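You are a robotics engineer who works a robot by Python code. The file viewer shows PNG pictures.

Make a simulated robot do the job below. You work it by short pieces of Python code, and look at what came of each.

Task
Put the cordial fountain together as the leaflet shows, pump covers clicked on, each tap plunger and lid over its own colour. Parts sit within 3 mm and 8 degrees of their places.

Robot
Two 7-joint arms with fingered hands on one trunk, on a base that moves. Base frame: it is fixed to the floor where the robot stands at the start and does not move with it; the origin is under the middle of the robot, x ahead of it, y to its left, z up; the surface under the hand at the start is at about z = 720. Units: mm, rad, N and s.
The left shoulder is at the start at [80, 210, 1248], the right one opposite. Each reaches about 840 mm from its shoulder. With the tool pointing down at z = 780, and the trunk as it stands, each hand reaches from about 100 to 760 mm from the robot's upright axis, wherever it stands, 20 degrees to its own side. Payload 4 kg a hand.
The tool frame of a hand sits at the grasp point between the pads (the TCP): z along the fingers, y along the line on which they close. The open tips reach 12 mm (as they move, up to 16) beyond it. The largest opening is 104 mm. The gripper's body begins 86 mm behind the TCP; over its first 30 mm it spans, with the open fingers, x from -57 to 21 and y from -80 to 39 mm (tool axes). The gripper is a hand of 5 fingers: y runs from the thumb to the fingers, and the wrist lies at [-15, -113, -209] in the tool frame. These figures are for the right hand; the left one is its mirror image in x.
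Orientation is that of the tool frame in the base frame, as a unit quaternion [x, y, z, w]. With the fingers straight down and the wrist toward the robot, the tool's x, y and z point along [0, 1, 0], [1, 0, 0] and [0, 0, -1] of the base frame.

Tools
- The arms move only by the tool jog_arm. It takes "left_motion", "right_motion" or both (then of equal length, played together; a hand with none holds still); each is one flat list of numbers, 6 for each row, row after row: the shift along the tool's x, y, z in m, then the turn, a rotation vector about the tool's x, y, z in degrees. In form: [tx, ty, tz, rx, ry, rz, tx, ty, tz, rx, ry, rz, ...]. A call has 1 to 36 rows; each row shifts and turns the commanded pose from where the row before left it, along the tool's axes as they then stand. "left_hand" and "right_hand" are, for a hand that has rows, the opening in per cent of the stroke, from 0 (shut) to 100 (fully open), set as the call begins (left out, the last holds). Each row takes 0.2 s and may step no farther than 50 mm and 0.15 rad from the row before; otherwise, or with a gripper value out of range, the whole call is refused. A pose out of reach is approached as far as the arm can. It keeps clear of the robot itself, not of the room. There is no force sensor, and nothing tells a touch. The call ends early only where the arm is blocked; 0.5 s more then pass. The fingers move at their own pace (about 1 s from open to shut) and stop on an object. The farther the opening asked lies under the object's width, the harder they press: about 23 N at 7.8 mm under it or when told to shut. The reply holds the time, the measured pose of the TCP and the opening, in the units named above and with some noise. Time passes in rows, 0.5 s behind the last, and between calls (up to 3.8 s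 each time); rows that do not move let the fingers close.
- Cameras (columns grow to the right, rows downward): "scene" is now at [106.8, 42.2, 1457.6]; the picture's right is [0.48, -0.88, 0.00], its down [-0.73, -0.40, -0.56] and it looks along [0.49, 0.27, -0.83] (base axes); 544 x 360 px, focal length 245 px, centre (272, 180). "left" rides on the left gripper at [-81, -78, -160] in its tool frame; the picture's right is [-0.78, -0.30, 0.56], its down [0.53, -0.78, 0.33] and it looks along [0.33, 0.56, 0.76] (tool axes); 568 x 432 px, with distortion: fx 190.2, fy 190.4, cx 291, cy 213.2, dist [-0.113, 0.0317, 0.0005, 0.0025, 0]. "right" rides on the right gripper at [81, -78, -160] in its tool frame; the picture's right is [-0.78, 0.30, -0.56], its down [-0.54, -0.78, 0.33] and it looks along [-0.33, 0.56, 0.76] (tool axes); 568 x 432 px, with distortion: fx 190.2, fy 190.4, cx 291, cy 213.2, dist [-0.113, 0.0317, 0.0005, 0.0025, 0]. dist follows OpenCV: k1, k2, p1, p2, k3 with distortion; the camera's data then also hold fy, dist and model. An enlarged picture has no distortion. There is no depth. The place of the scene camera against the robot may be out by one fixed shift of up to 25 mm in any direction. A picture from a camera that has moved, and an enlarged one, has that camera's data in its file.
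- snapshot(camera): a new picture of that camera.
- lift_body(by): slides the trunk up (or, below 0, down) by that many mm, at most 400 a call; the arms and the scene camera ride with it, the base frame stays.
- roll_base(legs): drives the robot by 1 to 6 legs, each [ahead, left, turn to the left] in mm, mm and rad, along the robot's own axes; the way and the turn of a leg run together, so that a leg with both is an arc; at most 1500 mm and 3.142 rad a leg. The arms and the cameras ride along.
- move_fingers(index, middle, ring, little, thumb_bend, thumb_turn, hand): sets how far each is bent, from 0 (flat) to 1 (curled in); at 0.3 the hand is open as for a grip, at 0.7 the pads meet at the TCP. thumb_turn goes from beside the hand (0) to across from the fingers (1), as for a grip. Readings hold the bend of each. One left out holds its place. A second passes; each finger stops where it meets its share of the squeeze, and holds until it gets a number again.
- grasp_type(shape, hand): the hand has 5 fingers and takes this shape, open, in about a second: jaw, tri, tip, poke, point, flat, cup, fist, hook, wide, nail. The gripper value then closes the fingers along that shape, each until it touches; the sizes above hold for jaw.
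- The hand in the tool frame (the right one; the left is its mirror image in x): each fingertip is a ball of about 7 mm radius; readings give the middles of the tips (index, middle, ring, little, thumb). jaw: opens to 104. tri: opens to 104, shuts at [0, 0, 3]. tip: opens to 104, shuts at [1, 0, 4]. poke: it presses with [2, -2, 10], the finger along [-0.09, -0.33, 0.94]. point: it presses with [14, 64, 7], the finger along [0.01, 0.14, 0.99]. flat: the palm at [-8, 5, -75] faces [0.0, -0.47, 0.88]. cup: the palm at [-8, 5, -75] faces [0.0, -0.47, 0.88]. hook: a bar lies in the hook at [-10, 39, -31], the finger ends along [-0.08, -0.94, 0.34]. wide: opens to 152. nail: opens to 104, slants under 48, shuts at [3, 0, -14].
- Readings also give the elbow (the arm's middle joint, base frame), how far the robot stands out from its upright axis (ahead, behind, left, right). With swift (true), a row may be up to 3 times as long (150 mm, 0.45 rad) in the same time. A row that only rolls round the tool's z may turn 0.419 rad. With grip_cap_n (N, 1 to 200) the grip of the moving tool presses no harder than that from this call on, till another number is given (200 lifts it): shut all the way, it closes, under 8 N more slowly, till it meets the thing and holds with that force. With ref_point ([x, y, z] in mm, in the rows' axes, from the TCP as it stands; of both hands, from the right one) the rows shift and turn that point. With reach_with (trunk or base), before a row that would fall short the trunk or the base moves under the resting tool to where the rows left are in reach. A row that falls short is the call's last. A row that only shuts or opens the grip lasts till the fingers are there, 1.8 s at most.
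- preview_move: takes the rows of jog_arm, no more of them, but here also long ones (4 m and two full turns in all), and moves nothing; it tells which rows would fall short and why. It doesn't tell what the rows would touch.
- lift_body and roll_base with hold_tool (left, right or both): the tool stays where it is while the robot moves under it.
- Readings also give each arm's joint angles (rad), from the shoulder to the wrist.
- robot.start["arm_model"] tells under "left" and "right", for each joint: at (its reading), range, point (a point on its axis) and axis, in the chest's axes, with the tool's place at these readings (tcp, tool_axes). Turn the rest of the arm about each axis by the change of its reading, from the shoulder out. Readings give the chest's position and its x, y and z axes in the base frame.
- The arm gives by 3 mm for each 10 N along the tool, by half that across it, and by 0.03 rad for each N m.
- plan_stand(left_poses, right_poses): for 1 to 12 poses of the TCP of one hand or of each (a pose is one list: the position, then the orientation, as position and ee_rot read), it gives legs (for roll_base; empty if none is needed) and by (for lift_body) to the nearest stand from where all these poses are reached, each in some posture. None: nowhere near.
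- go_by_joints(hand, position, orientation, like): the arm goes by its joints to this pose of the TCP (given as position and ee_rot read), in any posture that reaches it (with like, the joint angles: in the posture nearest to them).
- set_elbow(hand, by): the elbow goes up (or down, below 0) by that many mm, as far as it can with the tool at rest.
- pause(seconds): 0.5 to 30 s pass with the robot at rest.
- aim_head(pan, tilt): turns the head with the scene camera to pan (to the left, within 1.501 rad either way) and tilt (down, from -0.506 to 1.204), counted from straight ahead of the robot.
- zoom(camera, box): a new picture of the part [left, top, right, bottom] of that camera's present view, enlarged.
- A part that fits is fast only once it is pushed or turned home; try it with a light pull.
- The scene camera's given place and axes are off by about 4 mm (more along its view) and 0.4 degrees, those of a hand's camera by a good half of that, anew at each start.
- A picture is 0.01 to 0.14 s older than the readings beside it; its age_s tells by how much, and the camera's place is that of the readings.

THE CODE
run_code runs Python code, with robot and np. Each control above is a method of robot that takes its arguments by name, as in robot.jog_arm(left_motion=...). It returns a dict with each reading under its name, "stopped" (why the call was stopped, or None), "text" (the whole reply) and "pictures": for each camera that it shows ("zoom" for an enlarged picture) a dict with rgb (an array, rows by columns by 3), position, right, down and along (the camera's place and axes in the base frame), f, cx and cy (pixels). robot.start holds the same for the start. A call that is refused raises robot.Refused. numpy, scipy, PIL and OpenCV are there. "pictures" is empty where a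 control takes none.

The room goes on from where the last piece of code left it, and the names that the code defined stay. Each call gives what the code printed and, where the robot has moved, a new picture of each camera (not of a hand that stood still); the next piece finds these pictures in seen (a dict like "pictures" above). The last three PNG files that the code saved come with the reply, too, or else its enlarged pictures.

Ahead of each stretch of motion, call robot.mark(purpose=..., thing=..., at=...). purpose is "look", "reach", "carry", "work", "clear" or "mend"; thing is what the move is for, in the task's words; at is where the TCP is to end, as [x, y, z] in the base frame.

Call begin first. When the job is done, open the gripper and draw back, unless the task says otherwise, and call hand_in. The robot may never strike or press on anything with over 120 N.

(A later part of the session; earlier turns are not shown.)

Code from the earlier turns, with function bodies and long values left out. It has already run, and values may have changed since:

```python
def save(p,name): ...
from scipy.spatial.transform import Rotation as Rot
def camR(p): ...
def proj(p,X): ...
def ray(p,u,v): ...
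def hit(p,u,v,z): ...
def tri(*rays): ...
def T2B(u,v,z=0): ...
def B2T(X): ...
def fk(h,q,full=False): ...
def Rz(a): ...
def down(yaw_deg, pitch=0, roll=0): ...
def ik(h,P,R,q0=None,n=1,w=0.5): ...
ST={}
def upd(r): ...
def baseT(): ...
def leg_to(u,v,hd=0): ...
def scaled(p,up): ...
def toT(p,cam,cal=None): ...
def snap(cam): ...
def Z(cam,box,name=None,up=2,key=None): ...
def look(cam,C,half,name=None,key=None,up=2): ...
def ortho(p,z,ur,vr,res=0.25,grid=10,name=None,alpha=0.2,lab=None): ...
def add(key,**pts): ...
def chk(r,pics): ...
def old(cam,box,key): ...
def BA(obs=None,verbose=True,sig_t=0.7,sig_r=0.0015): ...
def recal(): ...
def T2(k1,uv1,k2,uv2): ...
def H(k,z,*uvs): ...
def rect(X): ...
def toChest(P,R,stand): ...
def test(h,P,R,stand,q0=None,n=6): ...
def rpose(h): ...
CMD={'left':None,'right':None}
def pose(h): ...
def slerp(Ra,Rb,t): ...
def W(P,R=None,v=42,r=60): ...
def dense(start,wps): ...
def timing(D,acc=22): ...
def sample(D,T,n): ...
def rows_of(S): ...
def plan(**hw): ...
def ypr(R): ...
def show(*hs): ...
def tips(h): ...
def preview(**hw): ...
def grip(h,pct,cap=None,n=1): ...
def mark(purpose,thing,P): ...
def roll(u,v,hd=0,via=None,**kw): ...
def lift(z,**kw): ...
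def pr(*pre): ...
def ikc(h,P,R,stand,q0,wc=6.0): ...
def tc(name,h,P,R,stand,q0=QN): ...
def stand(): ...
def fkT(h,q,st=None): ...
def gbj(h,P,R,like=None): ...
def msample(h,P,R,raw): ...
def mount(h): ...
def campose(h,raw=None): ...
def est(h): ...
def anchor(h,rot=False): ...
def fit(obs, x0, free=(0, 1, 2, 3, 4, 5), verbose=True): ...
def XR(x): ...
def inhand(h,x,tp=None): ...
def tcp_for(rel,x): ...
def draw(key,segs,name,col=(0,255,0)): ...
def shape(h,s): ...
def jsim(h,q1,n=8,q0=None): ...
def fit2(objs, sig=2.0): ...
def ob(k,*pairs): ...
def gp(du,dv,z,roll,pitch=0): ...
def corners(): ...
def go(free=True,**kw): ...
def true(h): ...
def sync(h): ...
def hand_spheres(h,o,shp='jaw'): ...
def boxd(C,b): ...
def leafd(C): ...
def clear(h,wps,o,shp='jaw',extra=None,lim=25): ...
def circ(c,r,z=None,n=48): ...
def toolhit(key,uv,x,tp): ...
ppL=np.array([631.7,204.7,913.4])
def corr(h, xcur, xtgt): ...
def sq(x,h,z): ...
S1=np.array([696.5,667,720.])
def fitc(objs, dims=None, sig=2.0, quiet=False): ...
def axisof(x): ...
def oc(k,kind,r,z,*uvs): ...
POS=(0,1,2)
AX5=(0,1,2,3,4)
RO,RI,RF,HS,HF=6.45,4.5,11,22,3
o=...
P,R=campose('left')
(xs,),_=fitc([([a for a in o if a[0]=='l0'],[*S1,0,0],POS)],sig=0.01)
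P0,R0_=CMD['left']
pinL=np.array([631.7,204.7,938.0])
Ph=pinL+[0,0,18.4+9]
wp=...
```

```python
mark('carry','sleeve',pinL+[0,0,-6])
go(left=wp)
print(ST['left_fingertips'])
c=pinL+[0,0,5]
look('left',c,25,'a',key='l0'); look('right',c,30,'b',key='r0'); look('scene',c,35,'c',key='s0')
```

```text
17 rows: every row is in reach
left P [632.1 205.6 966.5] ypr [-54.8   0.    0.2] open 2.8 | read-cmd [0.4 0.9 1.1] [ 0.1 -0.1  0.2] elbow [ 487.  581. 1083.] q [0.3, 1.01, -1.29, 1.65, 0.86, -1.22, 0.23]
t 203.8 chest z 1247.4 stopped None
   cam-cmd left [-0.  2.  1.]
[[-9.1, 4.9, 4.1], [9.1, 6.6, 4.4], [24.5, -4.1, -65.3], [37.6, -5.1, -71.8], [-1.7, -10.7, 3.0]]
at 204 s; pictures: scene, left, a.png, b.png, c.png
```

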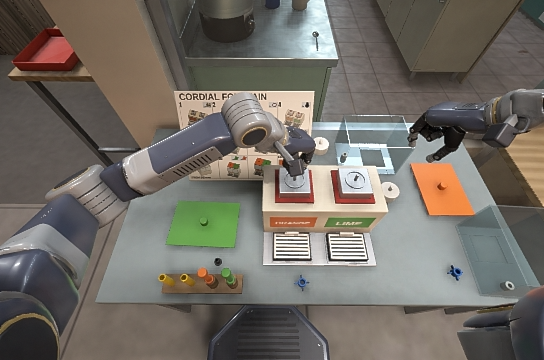

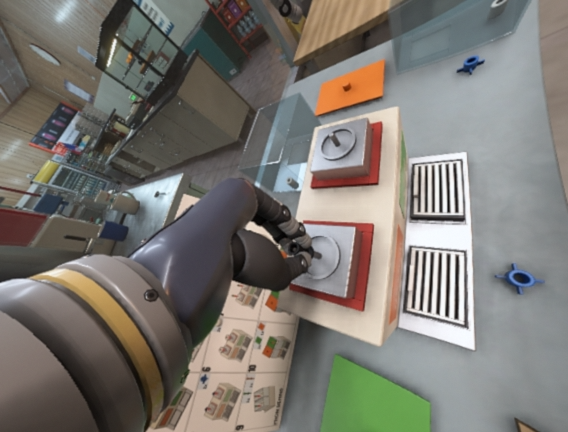

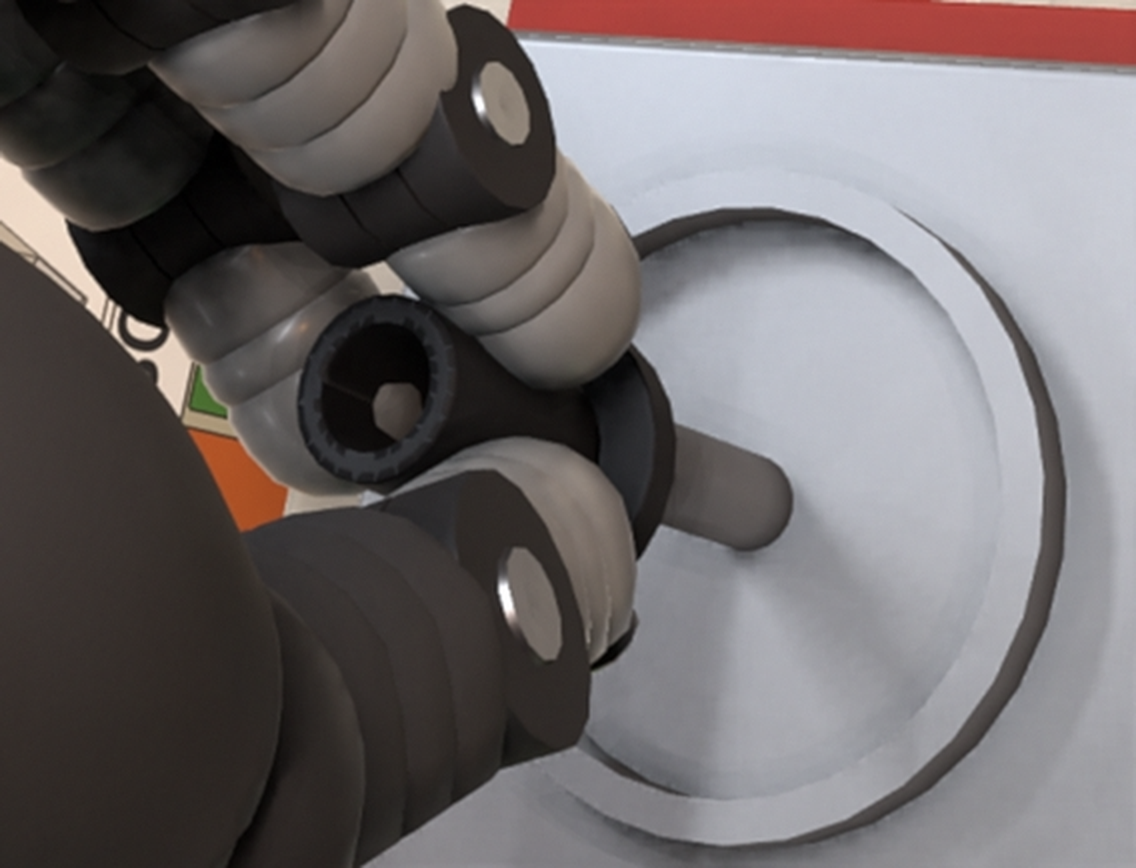

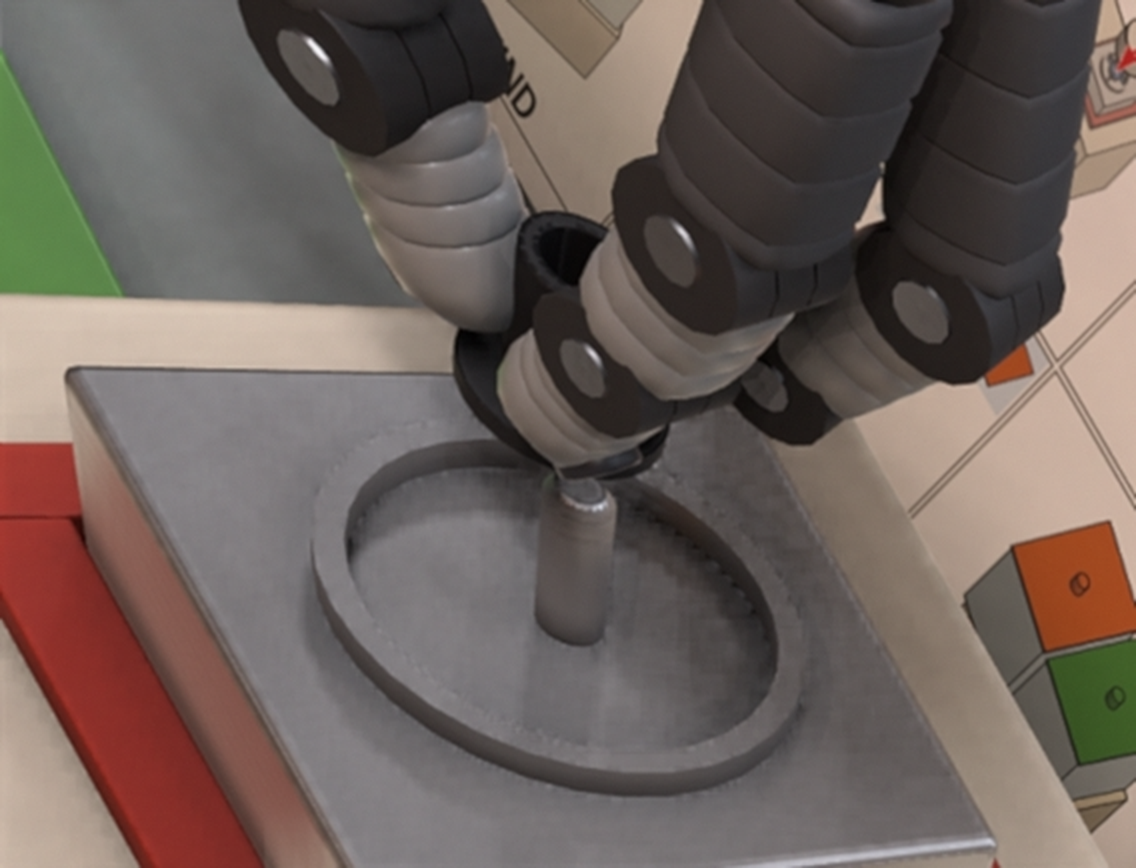

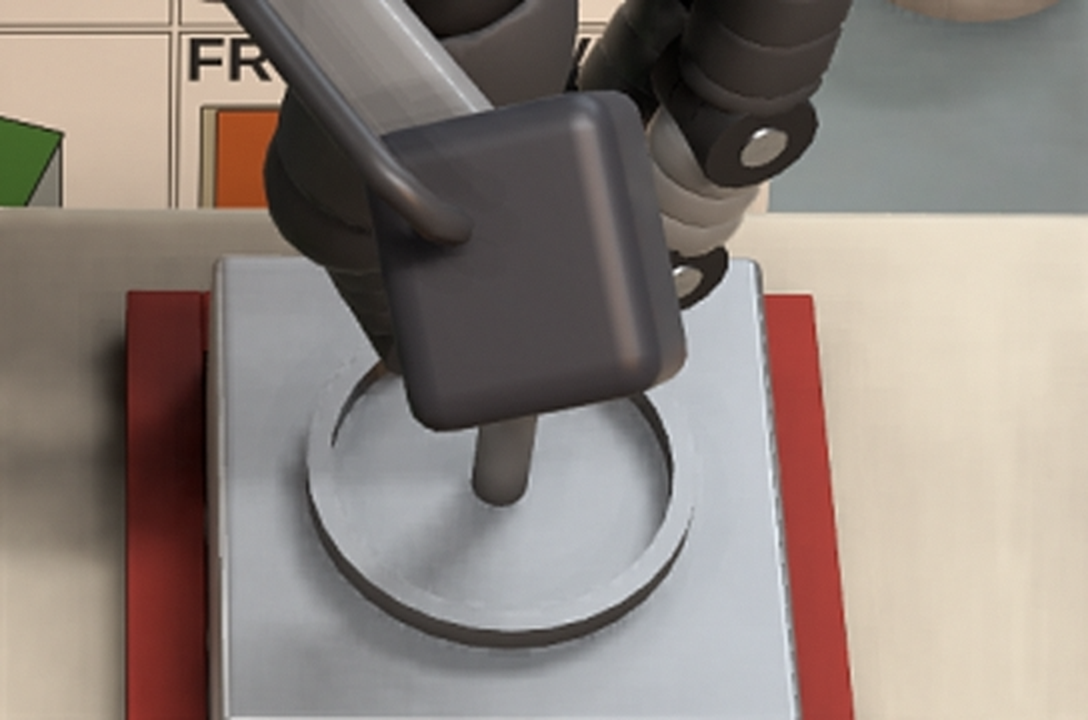

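```python
os_=oc('l0','c',RO,HS,(298,400),(390,293),(456,380),(368,486))+oc('l0','c',RI,HS,(321,395),(385,322),(429,375),(367,452))+oc('l0','c',RF,HF,(659,430),(645,380),(650,495))+oc('l0','c',RF,0,(675,435),(660,376),(662,520))+oc('l0','c',RO,HF,(599,430))
os_+=oc('r0','c',RO,HS,(517,240),(555,211),(590,218))+oc('r0','c',RI,HS,(532,243),(560,226))+oc('r0','c',RF,HF,(454,350))+oc('r0','c',RF,0,(645,470),(490,428),(456,380))+oc('r0','s',RO,0,(515,285))
op=oc('l0','s','rp',0,(700,431),(690,533))+oc('l0','c','rp',0,(793,500),(750,550))+oc('l0','c','r2','hr',(750,844),(1044,500))+oc('l0','c','r2',0,(1066,500),(1000,715))+oc('l0','c','r1','hr',(760,207),(680,220),(720,798))
op+=oc('r0','s','rp',0,(538,560),(612,560))+oc('r0','c','rp',0,(580,645))+oc('r0','p',0,'hp',(583,491))+oc('r0','c','r2','hr',(313,540),(430,422),(802,660),(640,774))+oc('r0','c','r2',0,(650,795),(450,720))+oc('r0','c','r1','hr',(346,535),(480,438),(778,650))
op+=oc('s0','s','rp',0,(474,450),(532,450))+oc('s0','c','rp',0,(499,506))+oc('s0','c','r2','hr',(306,465),(510,631),(694,490))+oc('s0','c','r2',0,(505,649))+oc('s0','c','r1','hr',(673,470),(333,430))
(xs,xp),D=fitc([(os_,[*(pinL+[0,0,9]),0,0],AX5),(op,[*ppL,0,0],POS)],dict(rp=3.5,r1=24,r2=27,hr=5,hp=24.5))
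print(xs[:3]-xp[:3])
```

```text
fit [631.2 208.4 948.7   1.3  -3.5]
fit [632.7 205.9 913.5   0.    0. ]
dims {'rp': 4.0, 'r1': 23.9, 'r2': 27.2, 'hr': 4.2, 'hp': 22.7} res [1, 1, 0, 2, 1, 0, 3, 2, 2, 1, 2, 2, 0, 1, 0, 0, 1, 0, 5, 1, 2, 0, 1, 0, 4, 1, 1, 1, 0, 1, 1, 1, 2, 0, 2, 2, 0, 0, 3, 2, 2, 0, 2, 4, 4, 13, 2, 2, 0, 0, 0, 0, 0, 1, 1, 1, 1, 0] shifts {'l0': [0.2, 0.0, -1.1], 'r0': [-0.9, -0.5, 1.2], 's0': [0.7, 0.5, -0.0]}
[-1.5  2.6 35.2]
at 204 s; pictures: none, as the robot has not moved
```

```python
def corrA(h,xcur,base,tilt=(0,0)):
    a=axisof(xcur); b=axisof([0,0,0,*tilt]); n=np.cross(a,b); s=np.linalg.norm(n)
    D=Rot.from_rotvec(n/max(s,1e-9)*np.arcsin(min(s,1))).as_matrix(); Pt,Rt=est(h)
    Pn=np.array(base,float)+D@(Pt-xcur[:3]); return CMD[h][0]+(Pn-Pt),D@CMD[h][1]
Pn,Rn=corrA('left',xs,xp[:3]+[0,0,26.5])
go(left=[W(Pn,Rn,v=4)])
print(ST['left_fingertips'])
c=pinL+[0,0,3]
look('left',c,20,'a',key='l0'); look('right',c,22,'b',key='r0'); look('scene',c,30,'c',key='s0')
```

```text
left P [633.5 205.  957.7] ypr [-55.2  -3.6  -1. ] open 2.8 | read-cmd [0.7 1.8 0.9] [-0.   0.1 -0.2] elbow [ 470.  587. 1067.] q [0.35, 0.95, -1.3, 1.66, 0.83, -1.14, 0.2]
t 204.7 chest z 1247.4 stopped None
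   cam-cmd left [-1.5  2.9  0.5]
[[-9.1, 4.9, 4.1], [9.1, 6.6, 4.4], [24.5, -4.1, -65.3], [37.6, -5.1, -71.8], [-1.7, -10.7, 3.0]]
at 205 s; pictures: scene, left, a.png, b.png, c.png
```

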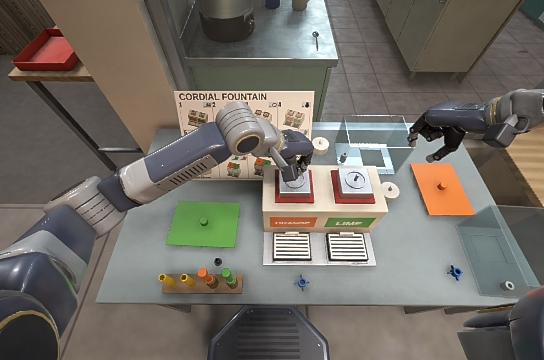

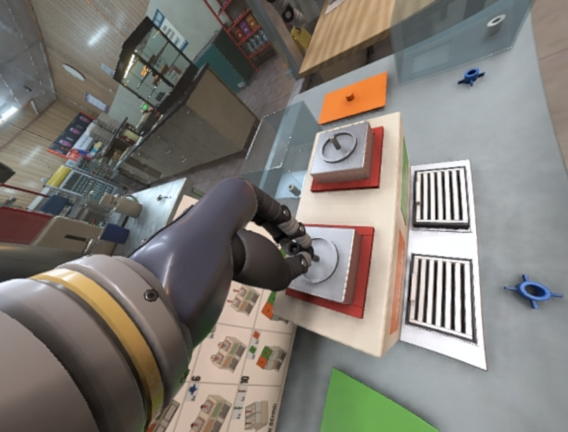

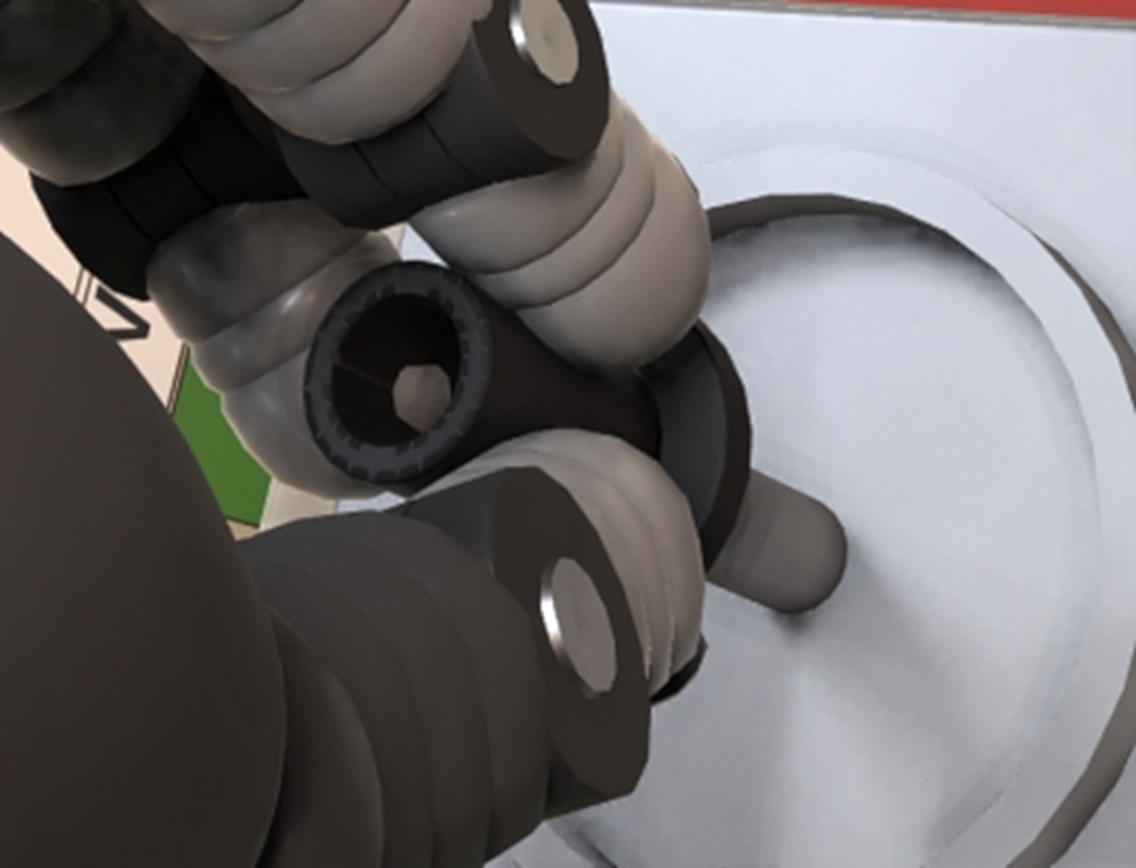

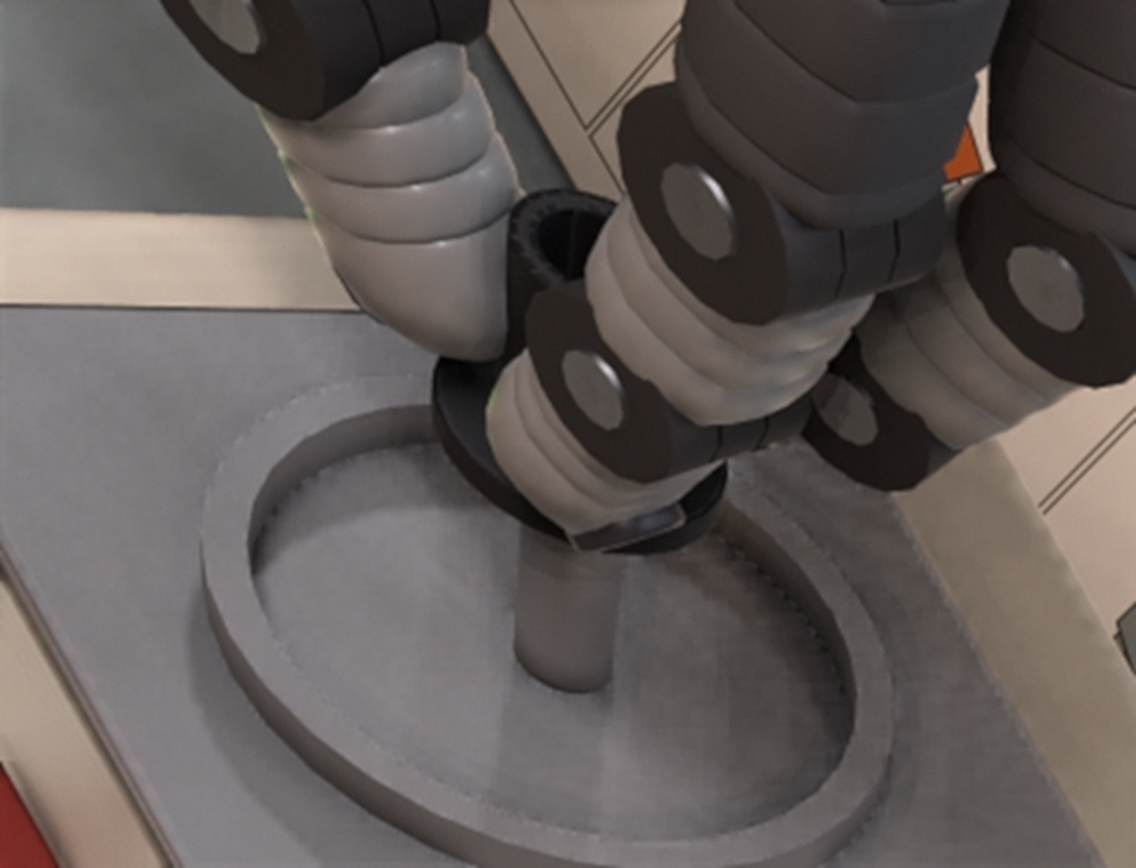

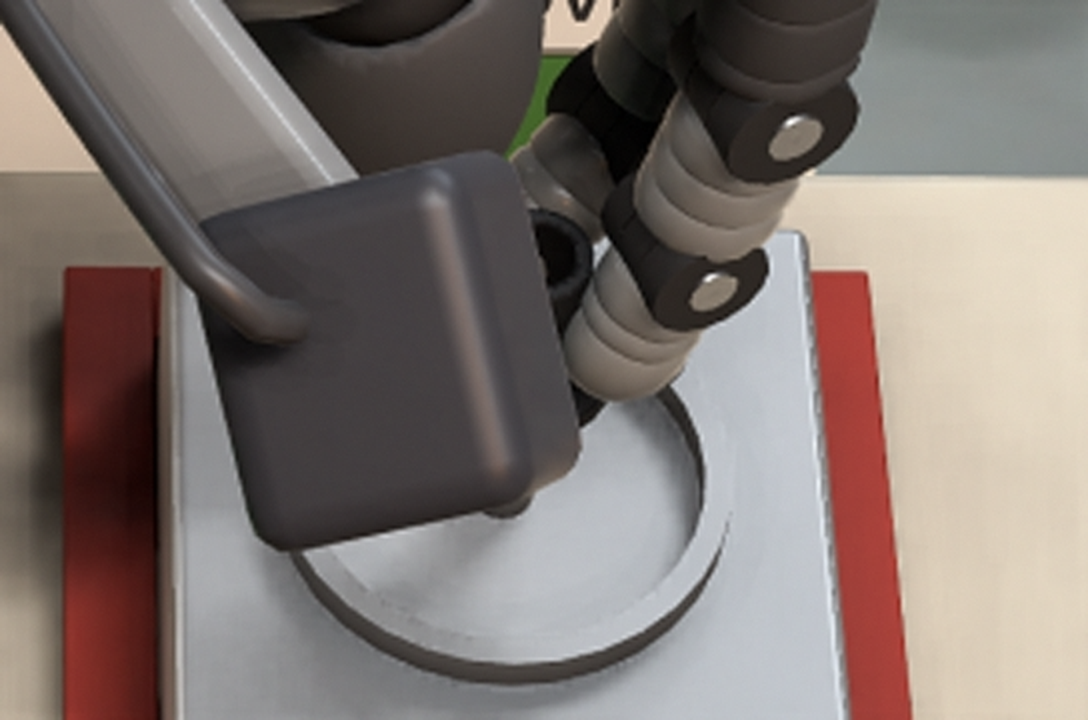

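```python
RP,R1,R2,HR,HP=4.0,24,27.2,4.1,24
os_=oc('l0','c',RO,HS,(305,385),(412,260),(492,365),(390,482))+oc('l0','c',RI,HS,(332,378),(408,295),(459,362),(388,445))+oc('l0','c',RF,HF,(726,430),(708,360),(712,512))+oc('l0','c',RF,0,(751,435),(728,358),(728,540))+oc('l0','c',RO,HF,(661,430))
os_+=oc('r0','c',RO,HS,(510,225),(552,189),(600,198))+oc('r0','c',RI,HS,(530,230),(565,211))+oc('r0','c',RF,HF,(432,385))+oc('r0','c',RF,0,(650,553),(705,535),(500,505),(436,430))+oc('r0','s',RO,0,(507,300))
op=oc('l0','s',RP,0,(790,486),(745,591))+oc('l0','c',RP,0,(847,550),(795,613))+oc('l0','c',R1,HR,(810,194),(740,202))+oc('l0','c',R1,0,(820,215))+oc('l0','c',R2,HR,(1090,760),(1120,355))
op+=oc('r0','s',RP,0,(518,580),(618,590))+oc('r0','c',RP,0,(575,692))+oc('r0','c',R2,HR,(200,535),(350,380),(893,705),(400,795))+oc('r0','c',R2,0,(400,828))+oc('r0','c',R1,HR,(248,535),(410,405),(856,700))
op+=oc('s0','c',RP,0,(505,519))+oc('s0','c',R2,HR,(520,664))+oc('s0','c',R2,0,(515,685))+oc('s0','c',R1,HR,(706,480))
(xs,xp),D=fitc([(os_,[*(pinL+[0,0,3]),0,0],AX5),(op,[*ppL,0,0],POS)])
print(xs[:3]-xp[:3])
```

```text
fit [632.4 205.7 939.7   0.4  -0.9]
fit [632.  205.5 913.7   0.    0. ]
dims {} res [0, 1, 1, 1, 0, 2, 4, 3, 0, 3, 1, 1, 1, 0, 2, 1, 0, 3, 7, 2, 1, 1, 1, 2, 0, 3, 1, 5, 1, 1, 0, 0, 4, 1, 3, 2, 1, 2, 1, 3, 2, 1, 1, 2, 2, 1, 1, 2, 1, 0] shifts {'l0': [0.8, -1.2, 0.3], 'r0': [-0.5, 0.8, -0.5], 's0': [-0.2, 0.4, 0.1]}
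[ 0.4  0.2 26. ]
at 205 s; pictures: none, as the robot has not moved
```

```python
P1,R1_=corrA('left',xs,xp[:3]+[0,0,24.5]); P2,_=corrA('left',xs,xp[:3]+[0,0,19]); P3,_=corrA('left',xs,xp[:3]+[0,0,0.8])
go(left=[W(P1,R1_,v=2.5,r=0.5),W(P2,R1_,v=3,r=1),W(P3,R1_,v=7)],free=False)
print(ST['left_fingertips'])
c=ppL+[0,0,12]
look('left',c,25,'a',key='l0'); look('right',c,28,'b',key='r0')
```

```text
6 rows: every row is in reach
left P [632.2 203.5 932.1] ypr [-55.3  -4.1  -0.9] open 3.5 | read-cmd [-0.1  0.2  0.5] [ 0.5  0.1 -0.3] elbow [ 460.  591. 1058.] q [0.37, 0.89, -1.35, 1.64, 0.79, -1.07, 0.18]
t 206.2 chest z 1250.0 stopped None
   cam-cmd left [-0.   1.2  0.9]
[[-9.1, 3.9, 3.8], [9.4, 6.4, 2.7], [24.5, -4.1, -65.3], [37.6, -5.1, -71.8], [-0.7, -12.4, 2.9]]
at 206 s; pictures: scene, left, a.png, b.png
```

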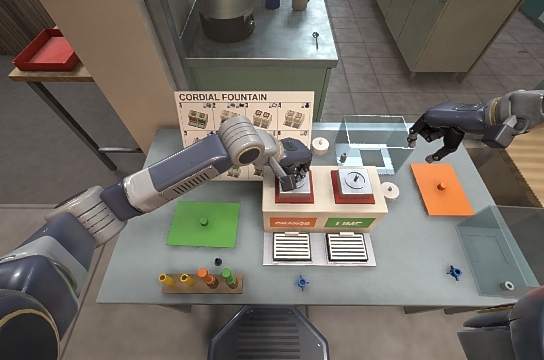

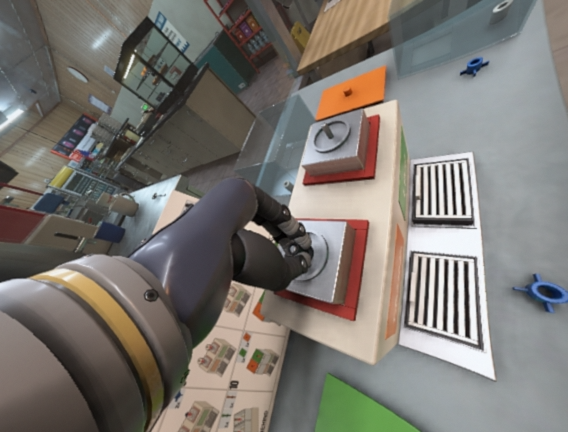

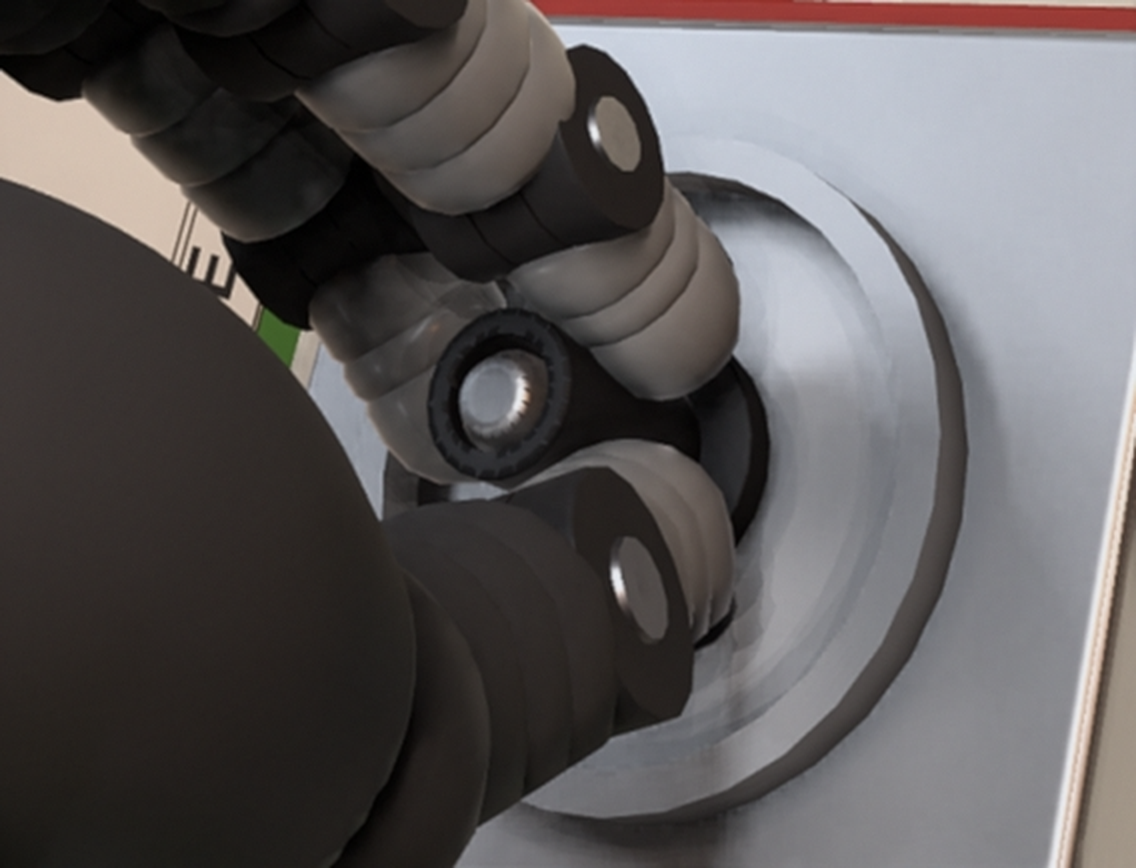

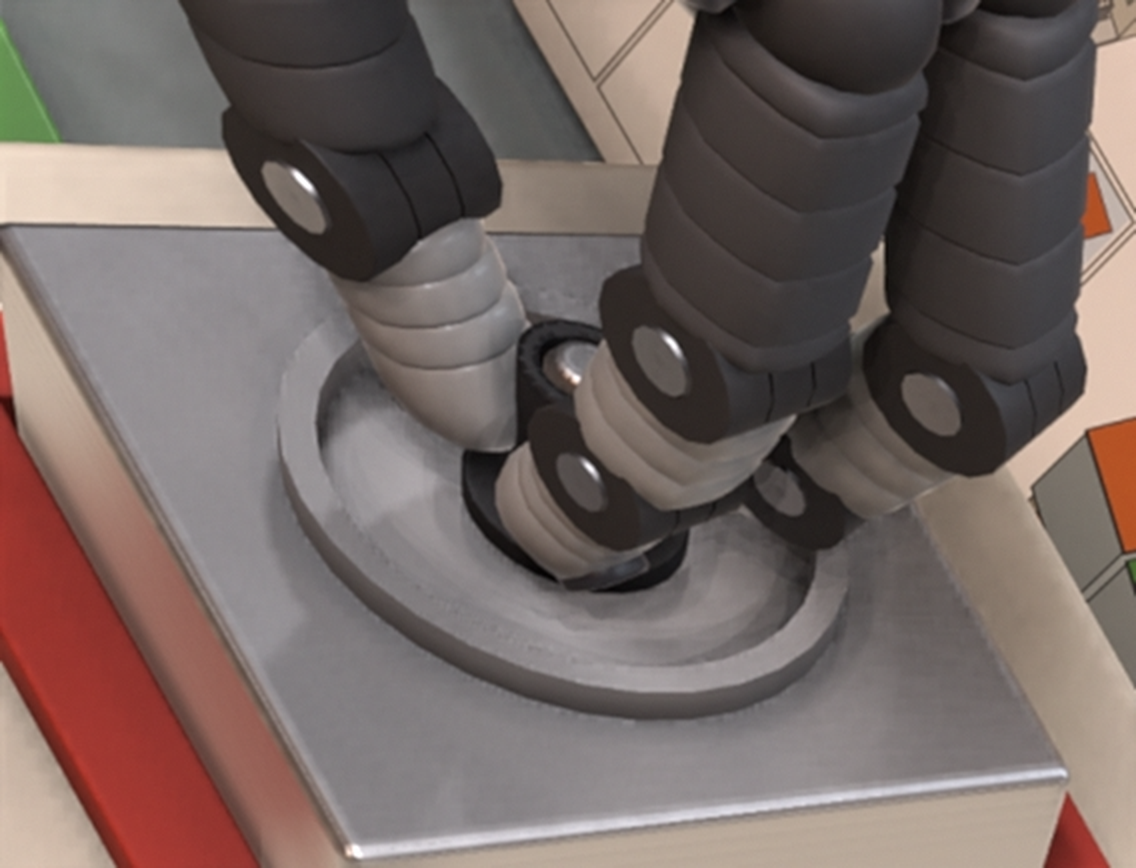

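```python
for st in [(45,200,0,1248),(30,180,0,1248)]:
    print(st)
    tc(' S2','left',(468,422,738),down(-85),st)
    tc(' pinR','left',(631,45,960),down(-70),st)
    tc(' I1','left',(410,180,738),down(-70),st)
    tc(' pinL','left',(631,205,960),down(-60),st)
    tc(' I2','right',(437,-259,738),down(20),st)
    tc(' pinR','right',(631,45,960),down(40),st)
    tc(' C2','right',(697,-130,745),down(0),st)
    tc(' pinL','right',(631,205,960),down(40),st)
```

```text
(45, 200, 0, 1248)
 S2 err 0.0 [1.13, 0.62, -1.41, 1.17, 1.3, -1.28, -1.58] margin 0.72 elbow [ 179.  572. 1000.]
 pinR err 0.0 [-0.21, 1.2, -0.91, 0.7, 1.15, -1.1, -0.54] margin 0.66 elbow [ 397.  368. 1128.]
 I1 err 0.0 [0.19, 0.02, -0.63, 1.49, 0.52, -1.07, -0.93] margin 0.93 elbow [113. 419. 946.]
 pinL err 0.0 [0.33, 1.13, -1.18, 1.16, 1.24, -1.12, -0.39] margin 0.89 elbow [ 372.  513. 1113.]
 I2 err 0.0 [0.9, 0.29, 0.09, 1.19, 0.61, -1.35, -1.43] margin 0.65 elbow [168. -62. 954.]
 pinR err 0.0 [0.73, 1.1, -1.26, 1.38, 1.16, -1.12, -0.19] margin 0.89 elbow [ 309. -201. 1105.]
 C2 err 0.0 [0.44, 0.75, -0.47, 0.6, 0.49, -0.67, -0.27] margin 0.57 elbow [ 292. -101. 1014.]
 pinL err 0.0 [0.31, 1.12, -1.23, 1.29, 0.93, -1.1, 0.16] margin 0.91 elbow [ 372. -111. 1109.]
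(30, 180, 0, 1248)
 S2 err 0.0 [1.07, 0.67, -1.37, 1.08, 1.36, -1.29, -1.63] margin 0.72 elbow [ 180.  560. 1010.]
 pinR err 0.0 [-0.18, 1.21, -0.89, 0.66, 1.17, -1.11, -0.61] margin 0.63 elbow [ 384.  355. 1130.]
 I1 err 0.0 [0.38, 0.06, -0.76, 1.47, 0.57, -1.1, -0.99] margin 0.90 elbow [106. 403. 946.]
 pinL err 0.0 [0.34, 1.14, -1.15, 1.1, 1.28, -1.13, -0.47] margin 0.88 elbow [ 357.  496. 1115.]
 I2 err 0.0 [0.85, 0.27, 0.05, 1.22, 0.62, -1.31, -1.36] margin 0.69 elbow [150. -76. 952.]
 pinR err 0.0 [0.64, 1.11, -1.23, 1.31, 1.14, -1.11, -0.18] margin 0.90 elbow [ 310. -205. 1107.]
 C2 err 0.1 [0.37, 0.79, -0.47, 0.53, 0.48, -0.64, -0.22] margin 0.49 elbow [ 293. -113. 1023.]
 pinL err 0.0 [0.22, 1.13, -1.18, 1.18, 0.92, -1.09, 0.14] margin 0.92 elbow [ 366. -107. 1111.]
at 206 s; pictures: none, as the robot has not moved
```

```python
P0,R0_=CMD['left']
mark('clear','sleeve',P0+[0,0,50])
S2=np.array([468.5,421.7,720.])
bu,bv,_=baseT(); d=np.array([40-bu,190-bv,0])
wp=[W(P0+[0,0,45],None,v=16,r=25),W(S2+[8,0,205]-d+[0,-120,45],down(-75),v=45,r=60),W(S2+[8,0,205]-d,down(-88),v=45)]
clear('left',wp,24,'tip')
go(left=wp,lg=26,grip_cap_n=200,pre=3)
mark('reach','second sleeve',S2+[0,0,18])
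roll(40,190,0)
show()
look('left',S2+[0,0,10],30,'a',key='l0'); look('right',ppL+[0,0,10],45,'b',key='r1'); look('scene',S2+[0,0,10],50,'c',key='s0')
```

```text
near platL 8 at [632.0, 203.0, 932.0] part [-0.0, -19.0, 2.0]
  near pinL 4 at [632.0, 203.0, 932.0] part [-0.0, -19.0, 2.0]
11 rows: every row is in reach
left P [603.8 509.8 927.8] ypr [-88.   -0.    0.1] open 26.0 | read-cmd [-0.5  1.2  2.8] [-0.  -0.1  0. ] elbow [ 337.  719. 1073.] q [1.14, 0.97, -1.34, 1.53, 1.56, -1.53, -1.23]
t 210.5 chest z 1249.6 stopped None
   cam-cmd left [0.6 0.6 2.8]
base [ 39.7 191.3  -0. ] None
left P [472.2 423.7 927.9] ypr [-87.7   0.1   0.1] open 26.0 elbow [ 201.  627. 1074.] q [1.14, 0.96, -1.34, 1.54, 1.56, -1.53, -1.23]
right P [ 492.  -141.6 1052.4] ypr [32.3 -0.2  0.2] open 28.9 elbow [ 123. -321. 1222.] q [1.49, 1.49, -1.46, 1.79, 1.7, -1.08, -0.31]
t 212.3 chest z 1249.8 stopped None
at 212 s; pictures: scene, right, left, a.png, b.png, c.png
```

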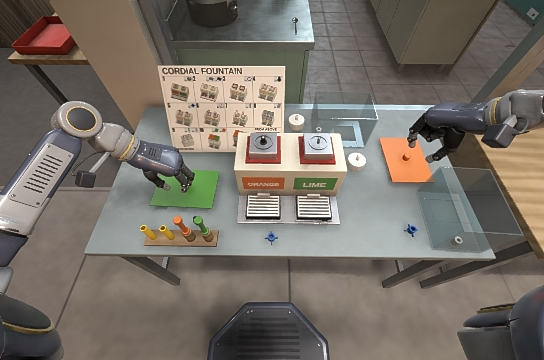

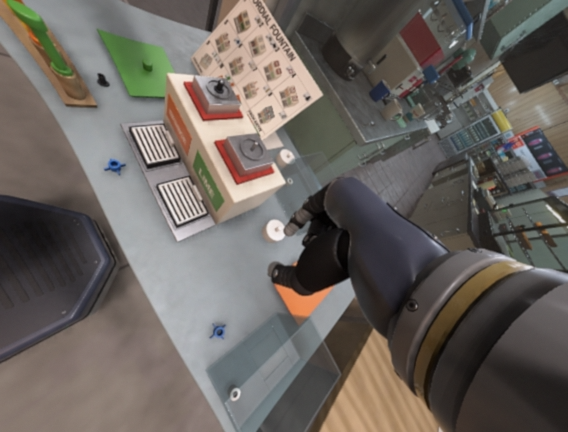

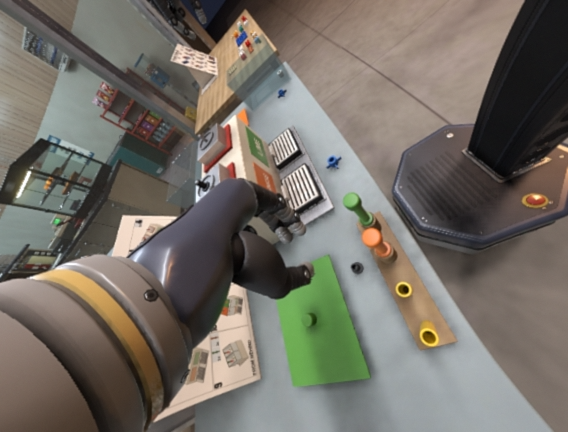

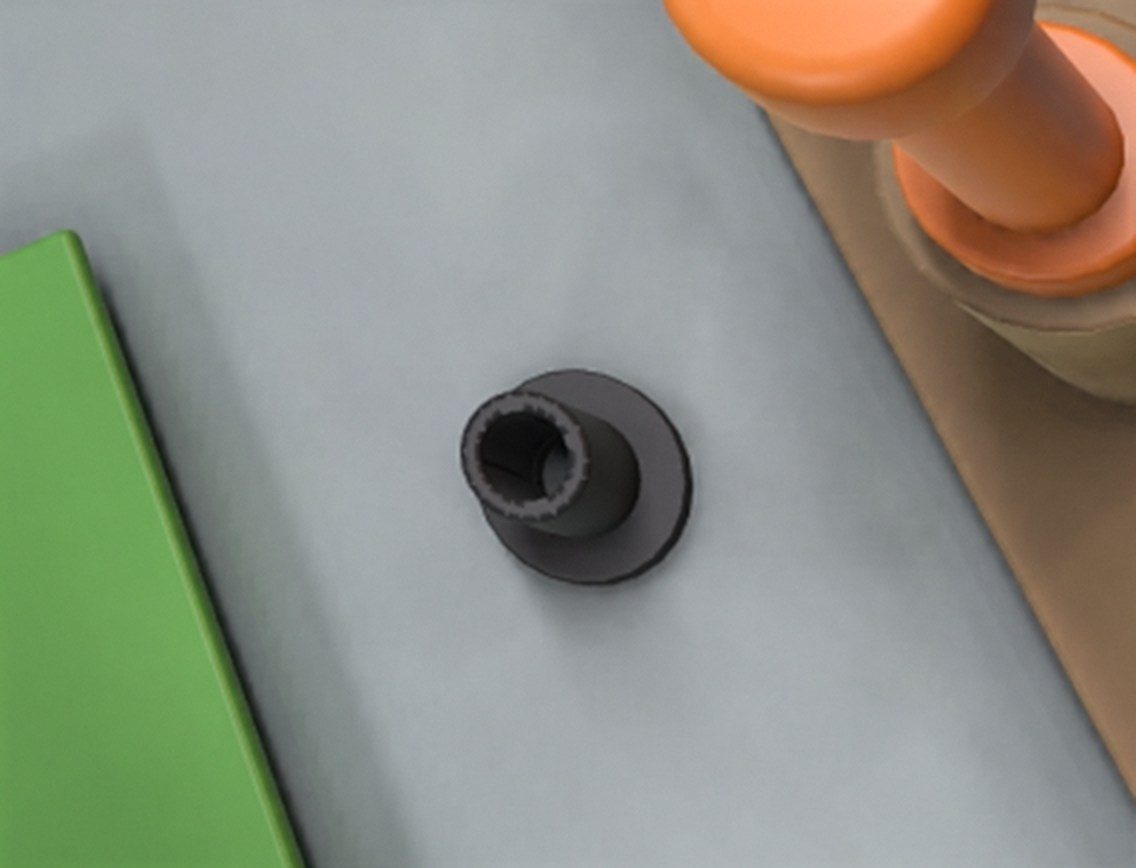

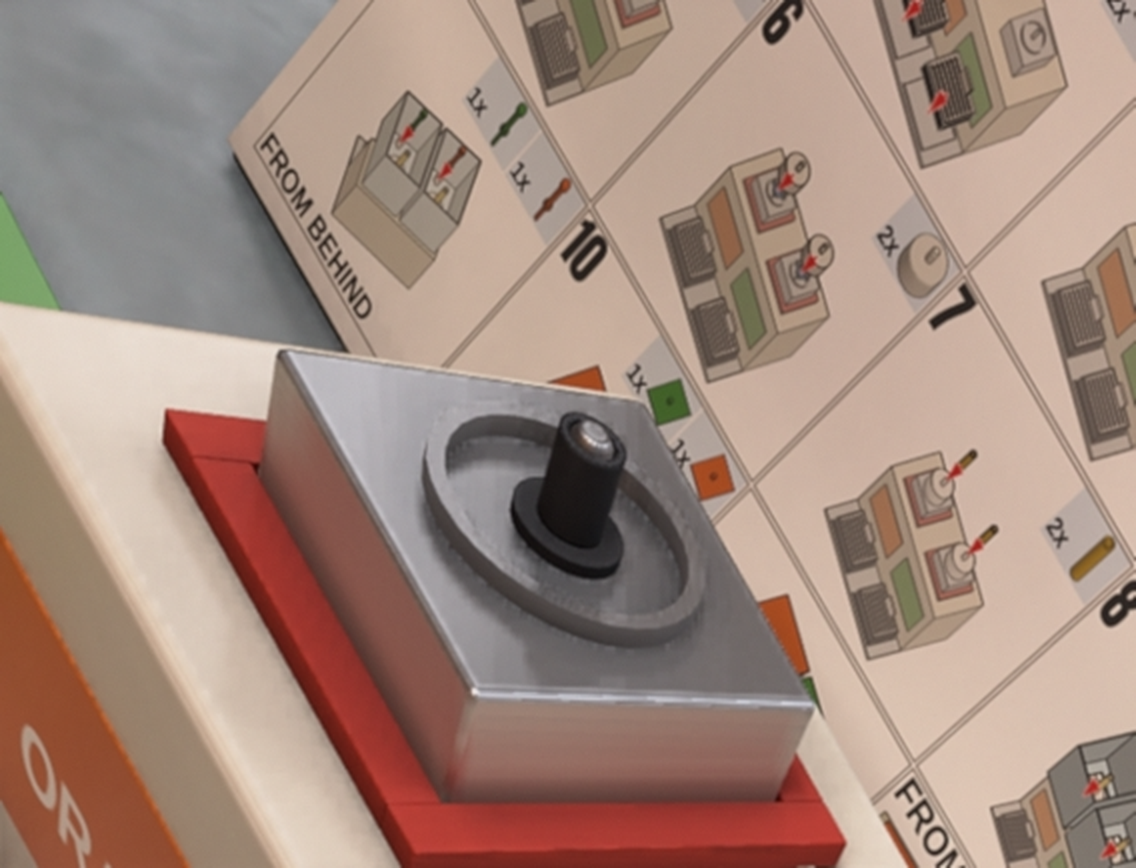

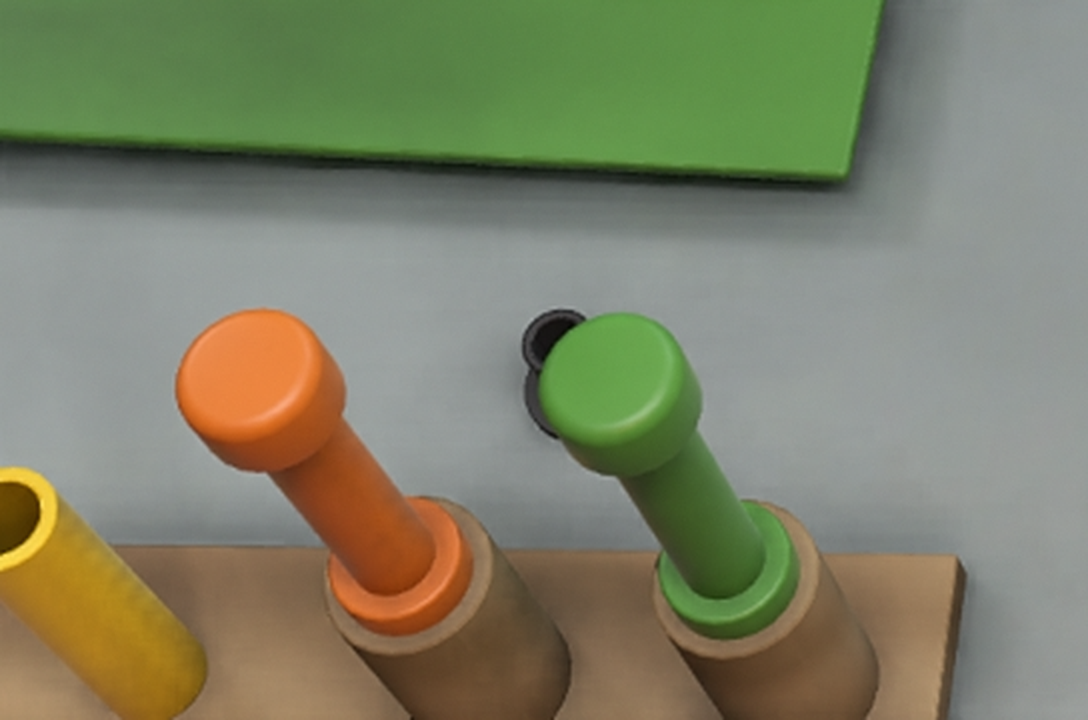

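```python
o=oc('l0','c',RO,HS,(460,453),(522,389),(588,457),(528,522))+oc('l0','c',RF,HF,(575,368),(686,485),(500,548))+oc('l0','c',RF,0,(693,487),(595,586))+oc('l0','c',RO,HF,(640,478),(582,538))
o+=oc('s0','c',RO,HS,(521,345),(560,309))+oc('s0','c',RF,HF,(524,392))
(xs,),_=fitc([(o,[*S2,0,0],POS)])
sync('left'); P,R=est('left'); print(R.T@(xs[:3]-P))
Rg=down(-88); Pg=xs[:3]-Rg@[0.4,1.0,18]
wp=[W(Pg+[4,0,70],Rg,v=38,r=30),W(Pg,Rg,v=16)]
clear('left',wp,26,'tip')
go(left=wp)
print(ST['left_fingertips'])
look('left',S2+[0,0,12],25,'a',key='l0'); look('right',S2+[0,0,12],40,'b',key='r0')
```

```text
fit [469.  422.9 720.    0.    0. ]
dims {} res [1, 1, 0, 0, 0, 1, 3, 0, 1, 0, 1, 0, 0, 0] shifts {'l0': [-0.4, -0.4, -0.3], 's0': [0.4, 0.4, 0.3]}
[ -3.8   1.  207.5]
  near plO 22 at [469.0, 424.0, 738.0] part [-5.0, -20.0, -115.0]
  near plG 24 at [469.0, 424.0, 738.0] part [-12.0, 30.0, -75.0]
9 rows: every row is in reach
left P [471.  424.2 738.2] ypr [-88.2   0.1  -0.2] open 26.0 | read-cmd [2.5 0.3 0.2] [ 0.   0.2 -0.2] elbow [ 192.  579. 1017.] q [1.09, 0.7, -1.47, 1.1, 1.41, -1.26, -1.65]
t 214.5 chest z 1249.2 stopped None
   cam-cmd left [ 0.5  0.5 -1. ]
[[-7.6, 20.0, 3.5], [9.5, 20.7, 4.6], [25.7, -6.9, -56.0], [35.6, -7.9, -61.9], [0.2, -21.3, 2.8]]
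at 215 s; pictures: scene, left, a.png, b.png
```

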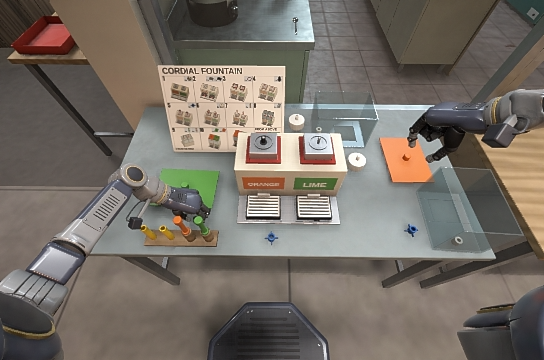

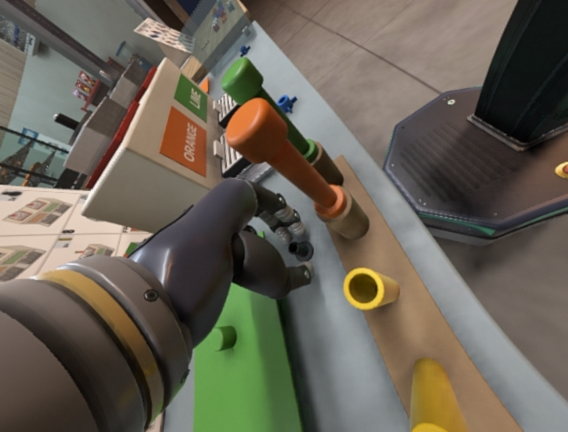

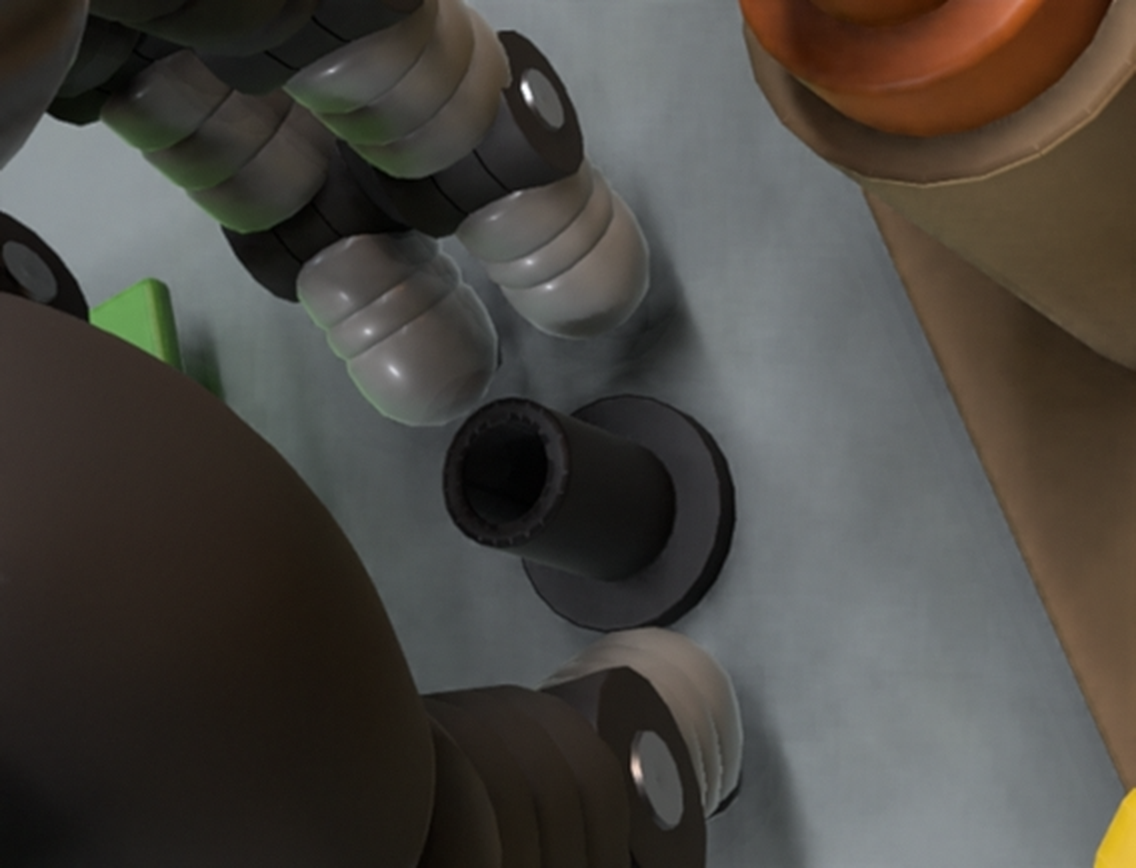

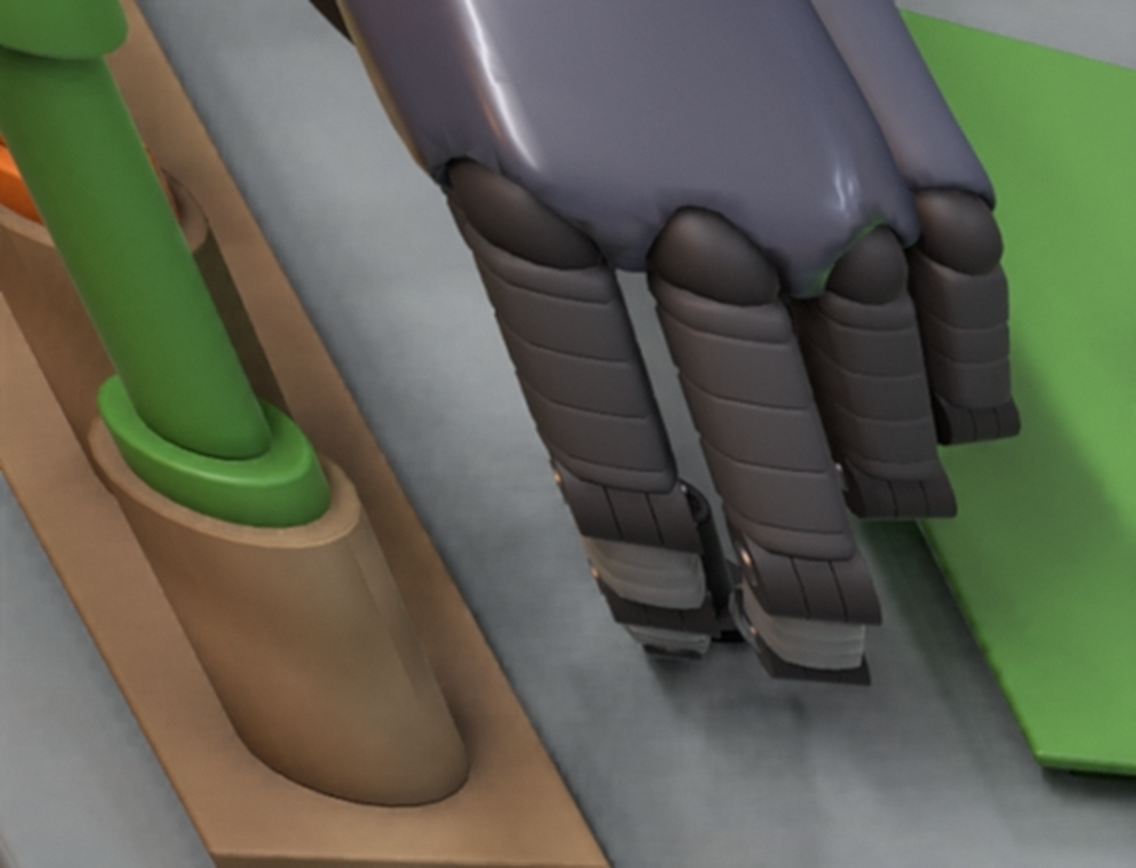

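```python
o=oc('l0','c',RO,HS,(443,478),(511,396),(567,467),(501,548))+oc('l0','c',RF,HF,(625,393),(720,500),(535,583),(590,402))+oc('l0','c',RF,0,(736,505),(600,631))+oc('l0','c',RO,HF,(676,507),(612,579))
(xs,),_=fitc([(o,[*S2,0,0],POS)],sig=0.01); P,R=campose('left'); t=R.T@(xs[:3]-P); print(t)
```

```text
fit [470.3 423.2 717.4   0.    0. ]
dims {} res [0, 1, 1, 3, 1, 1, 3, 0, 0, 0, 0, 1] shifts {'l0': [-0.0, 0.0, 0.0]}
[ 1.2  1.3 19.6]
at 215 s; pictures: none, as the robot has not moved
```

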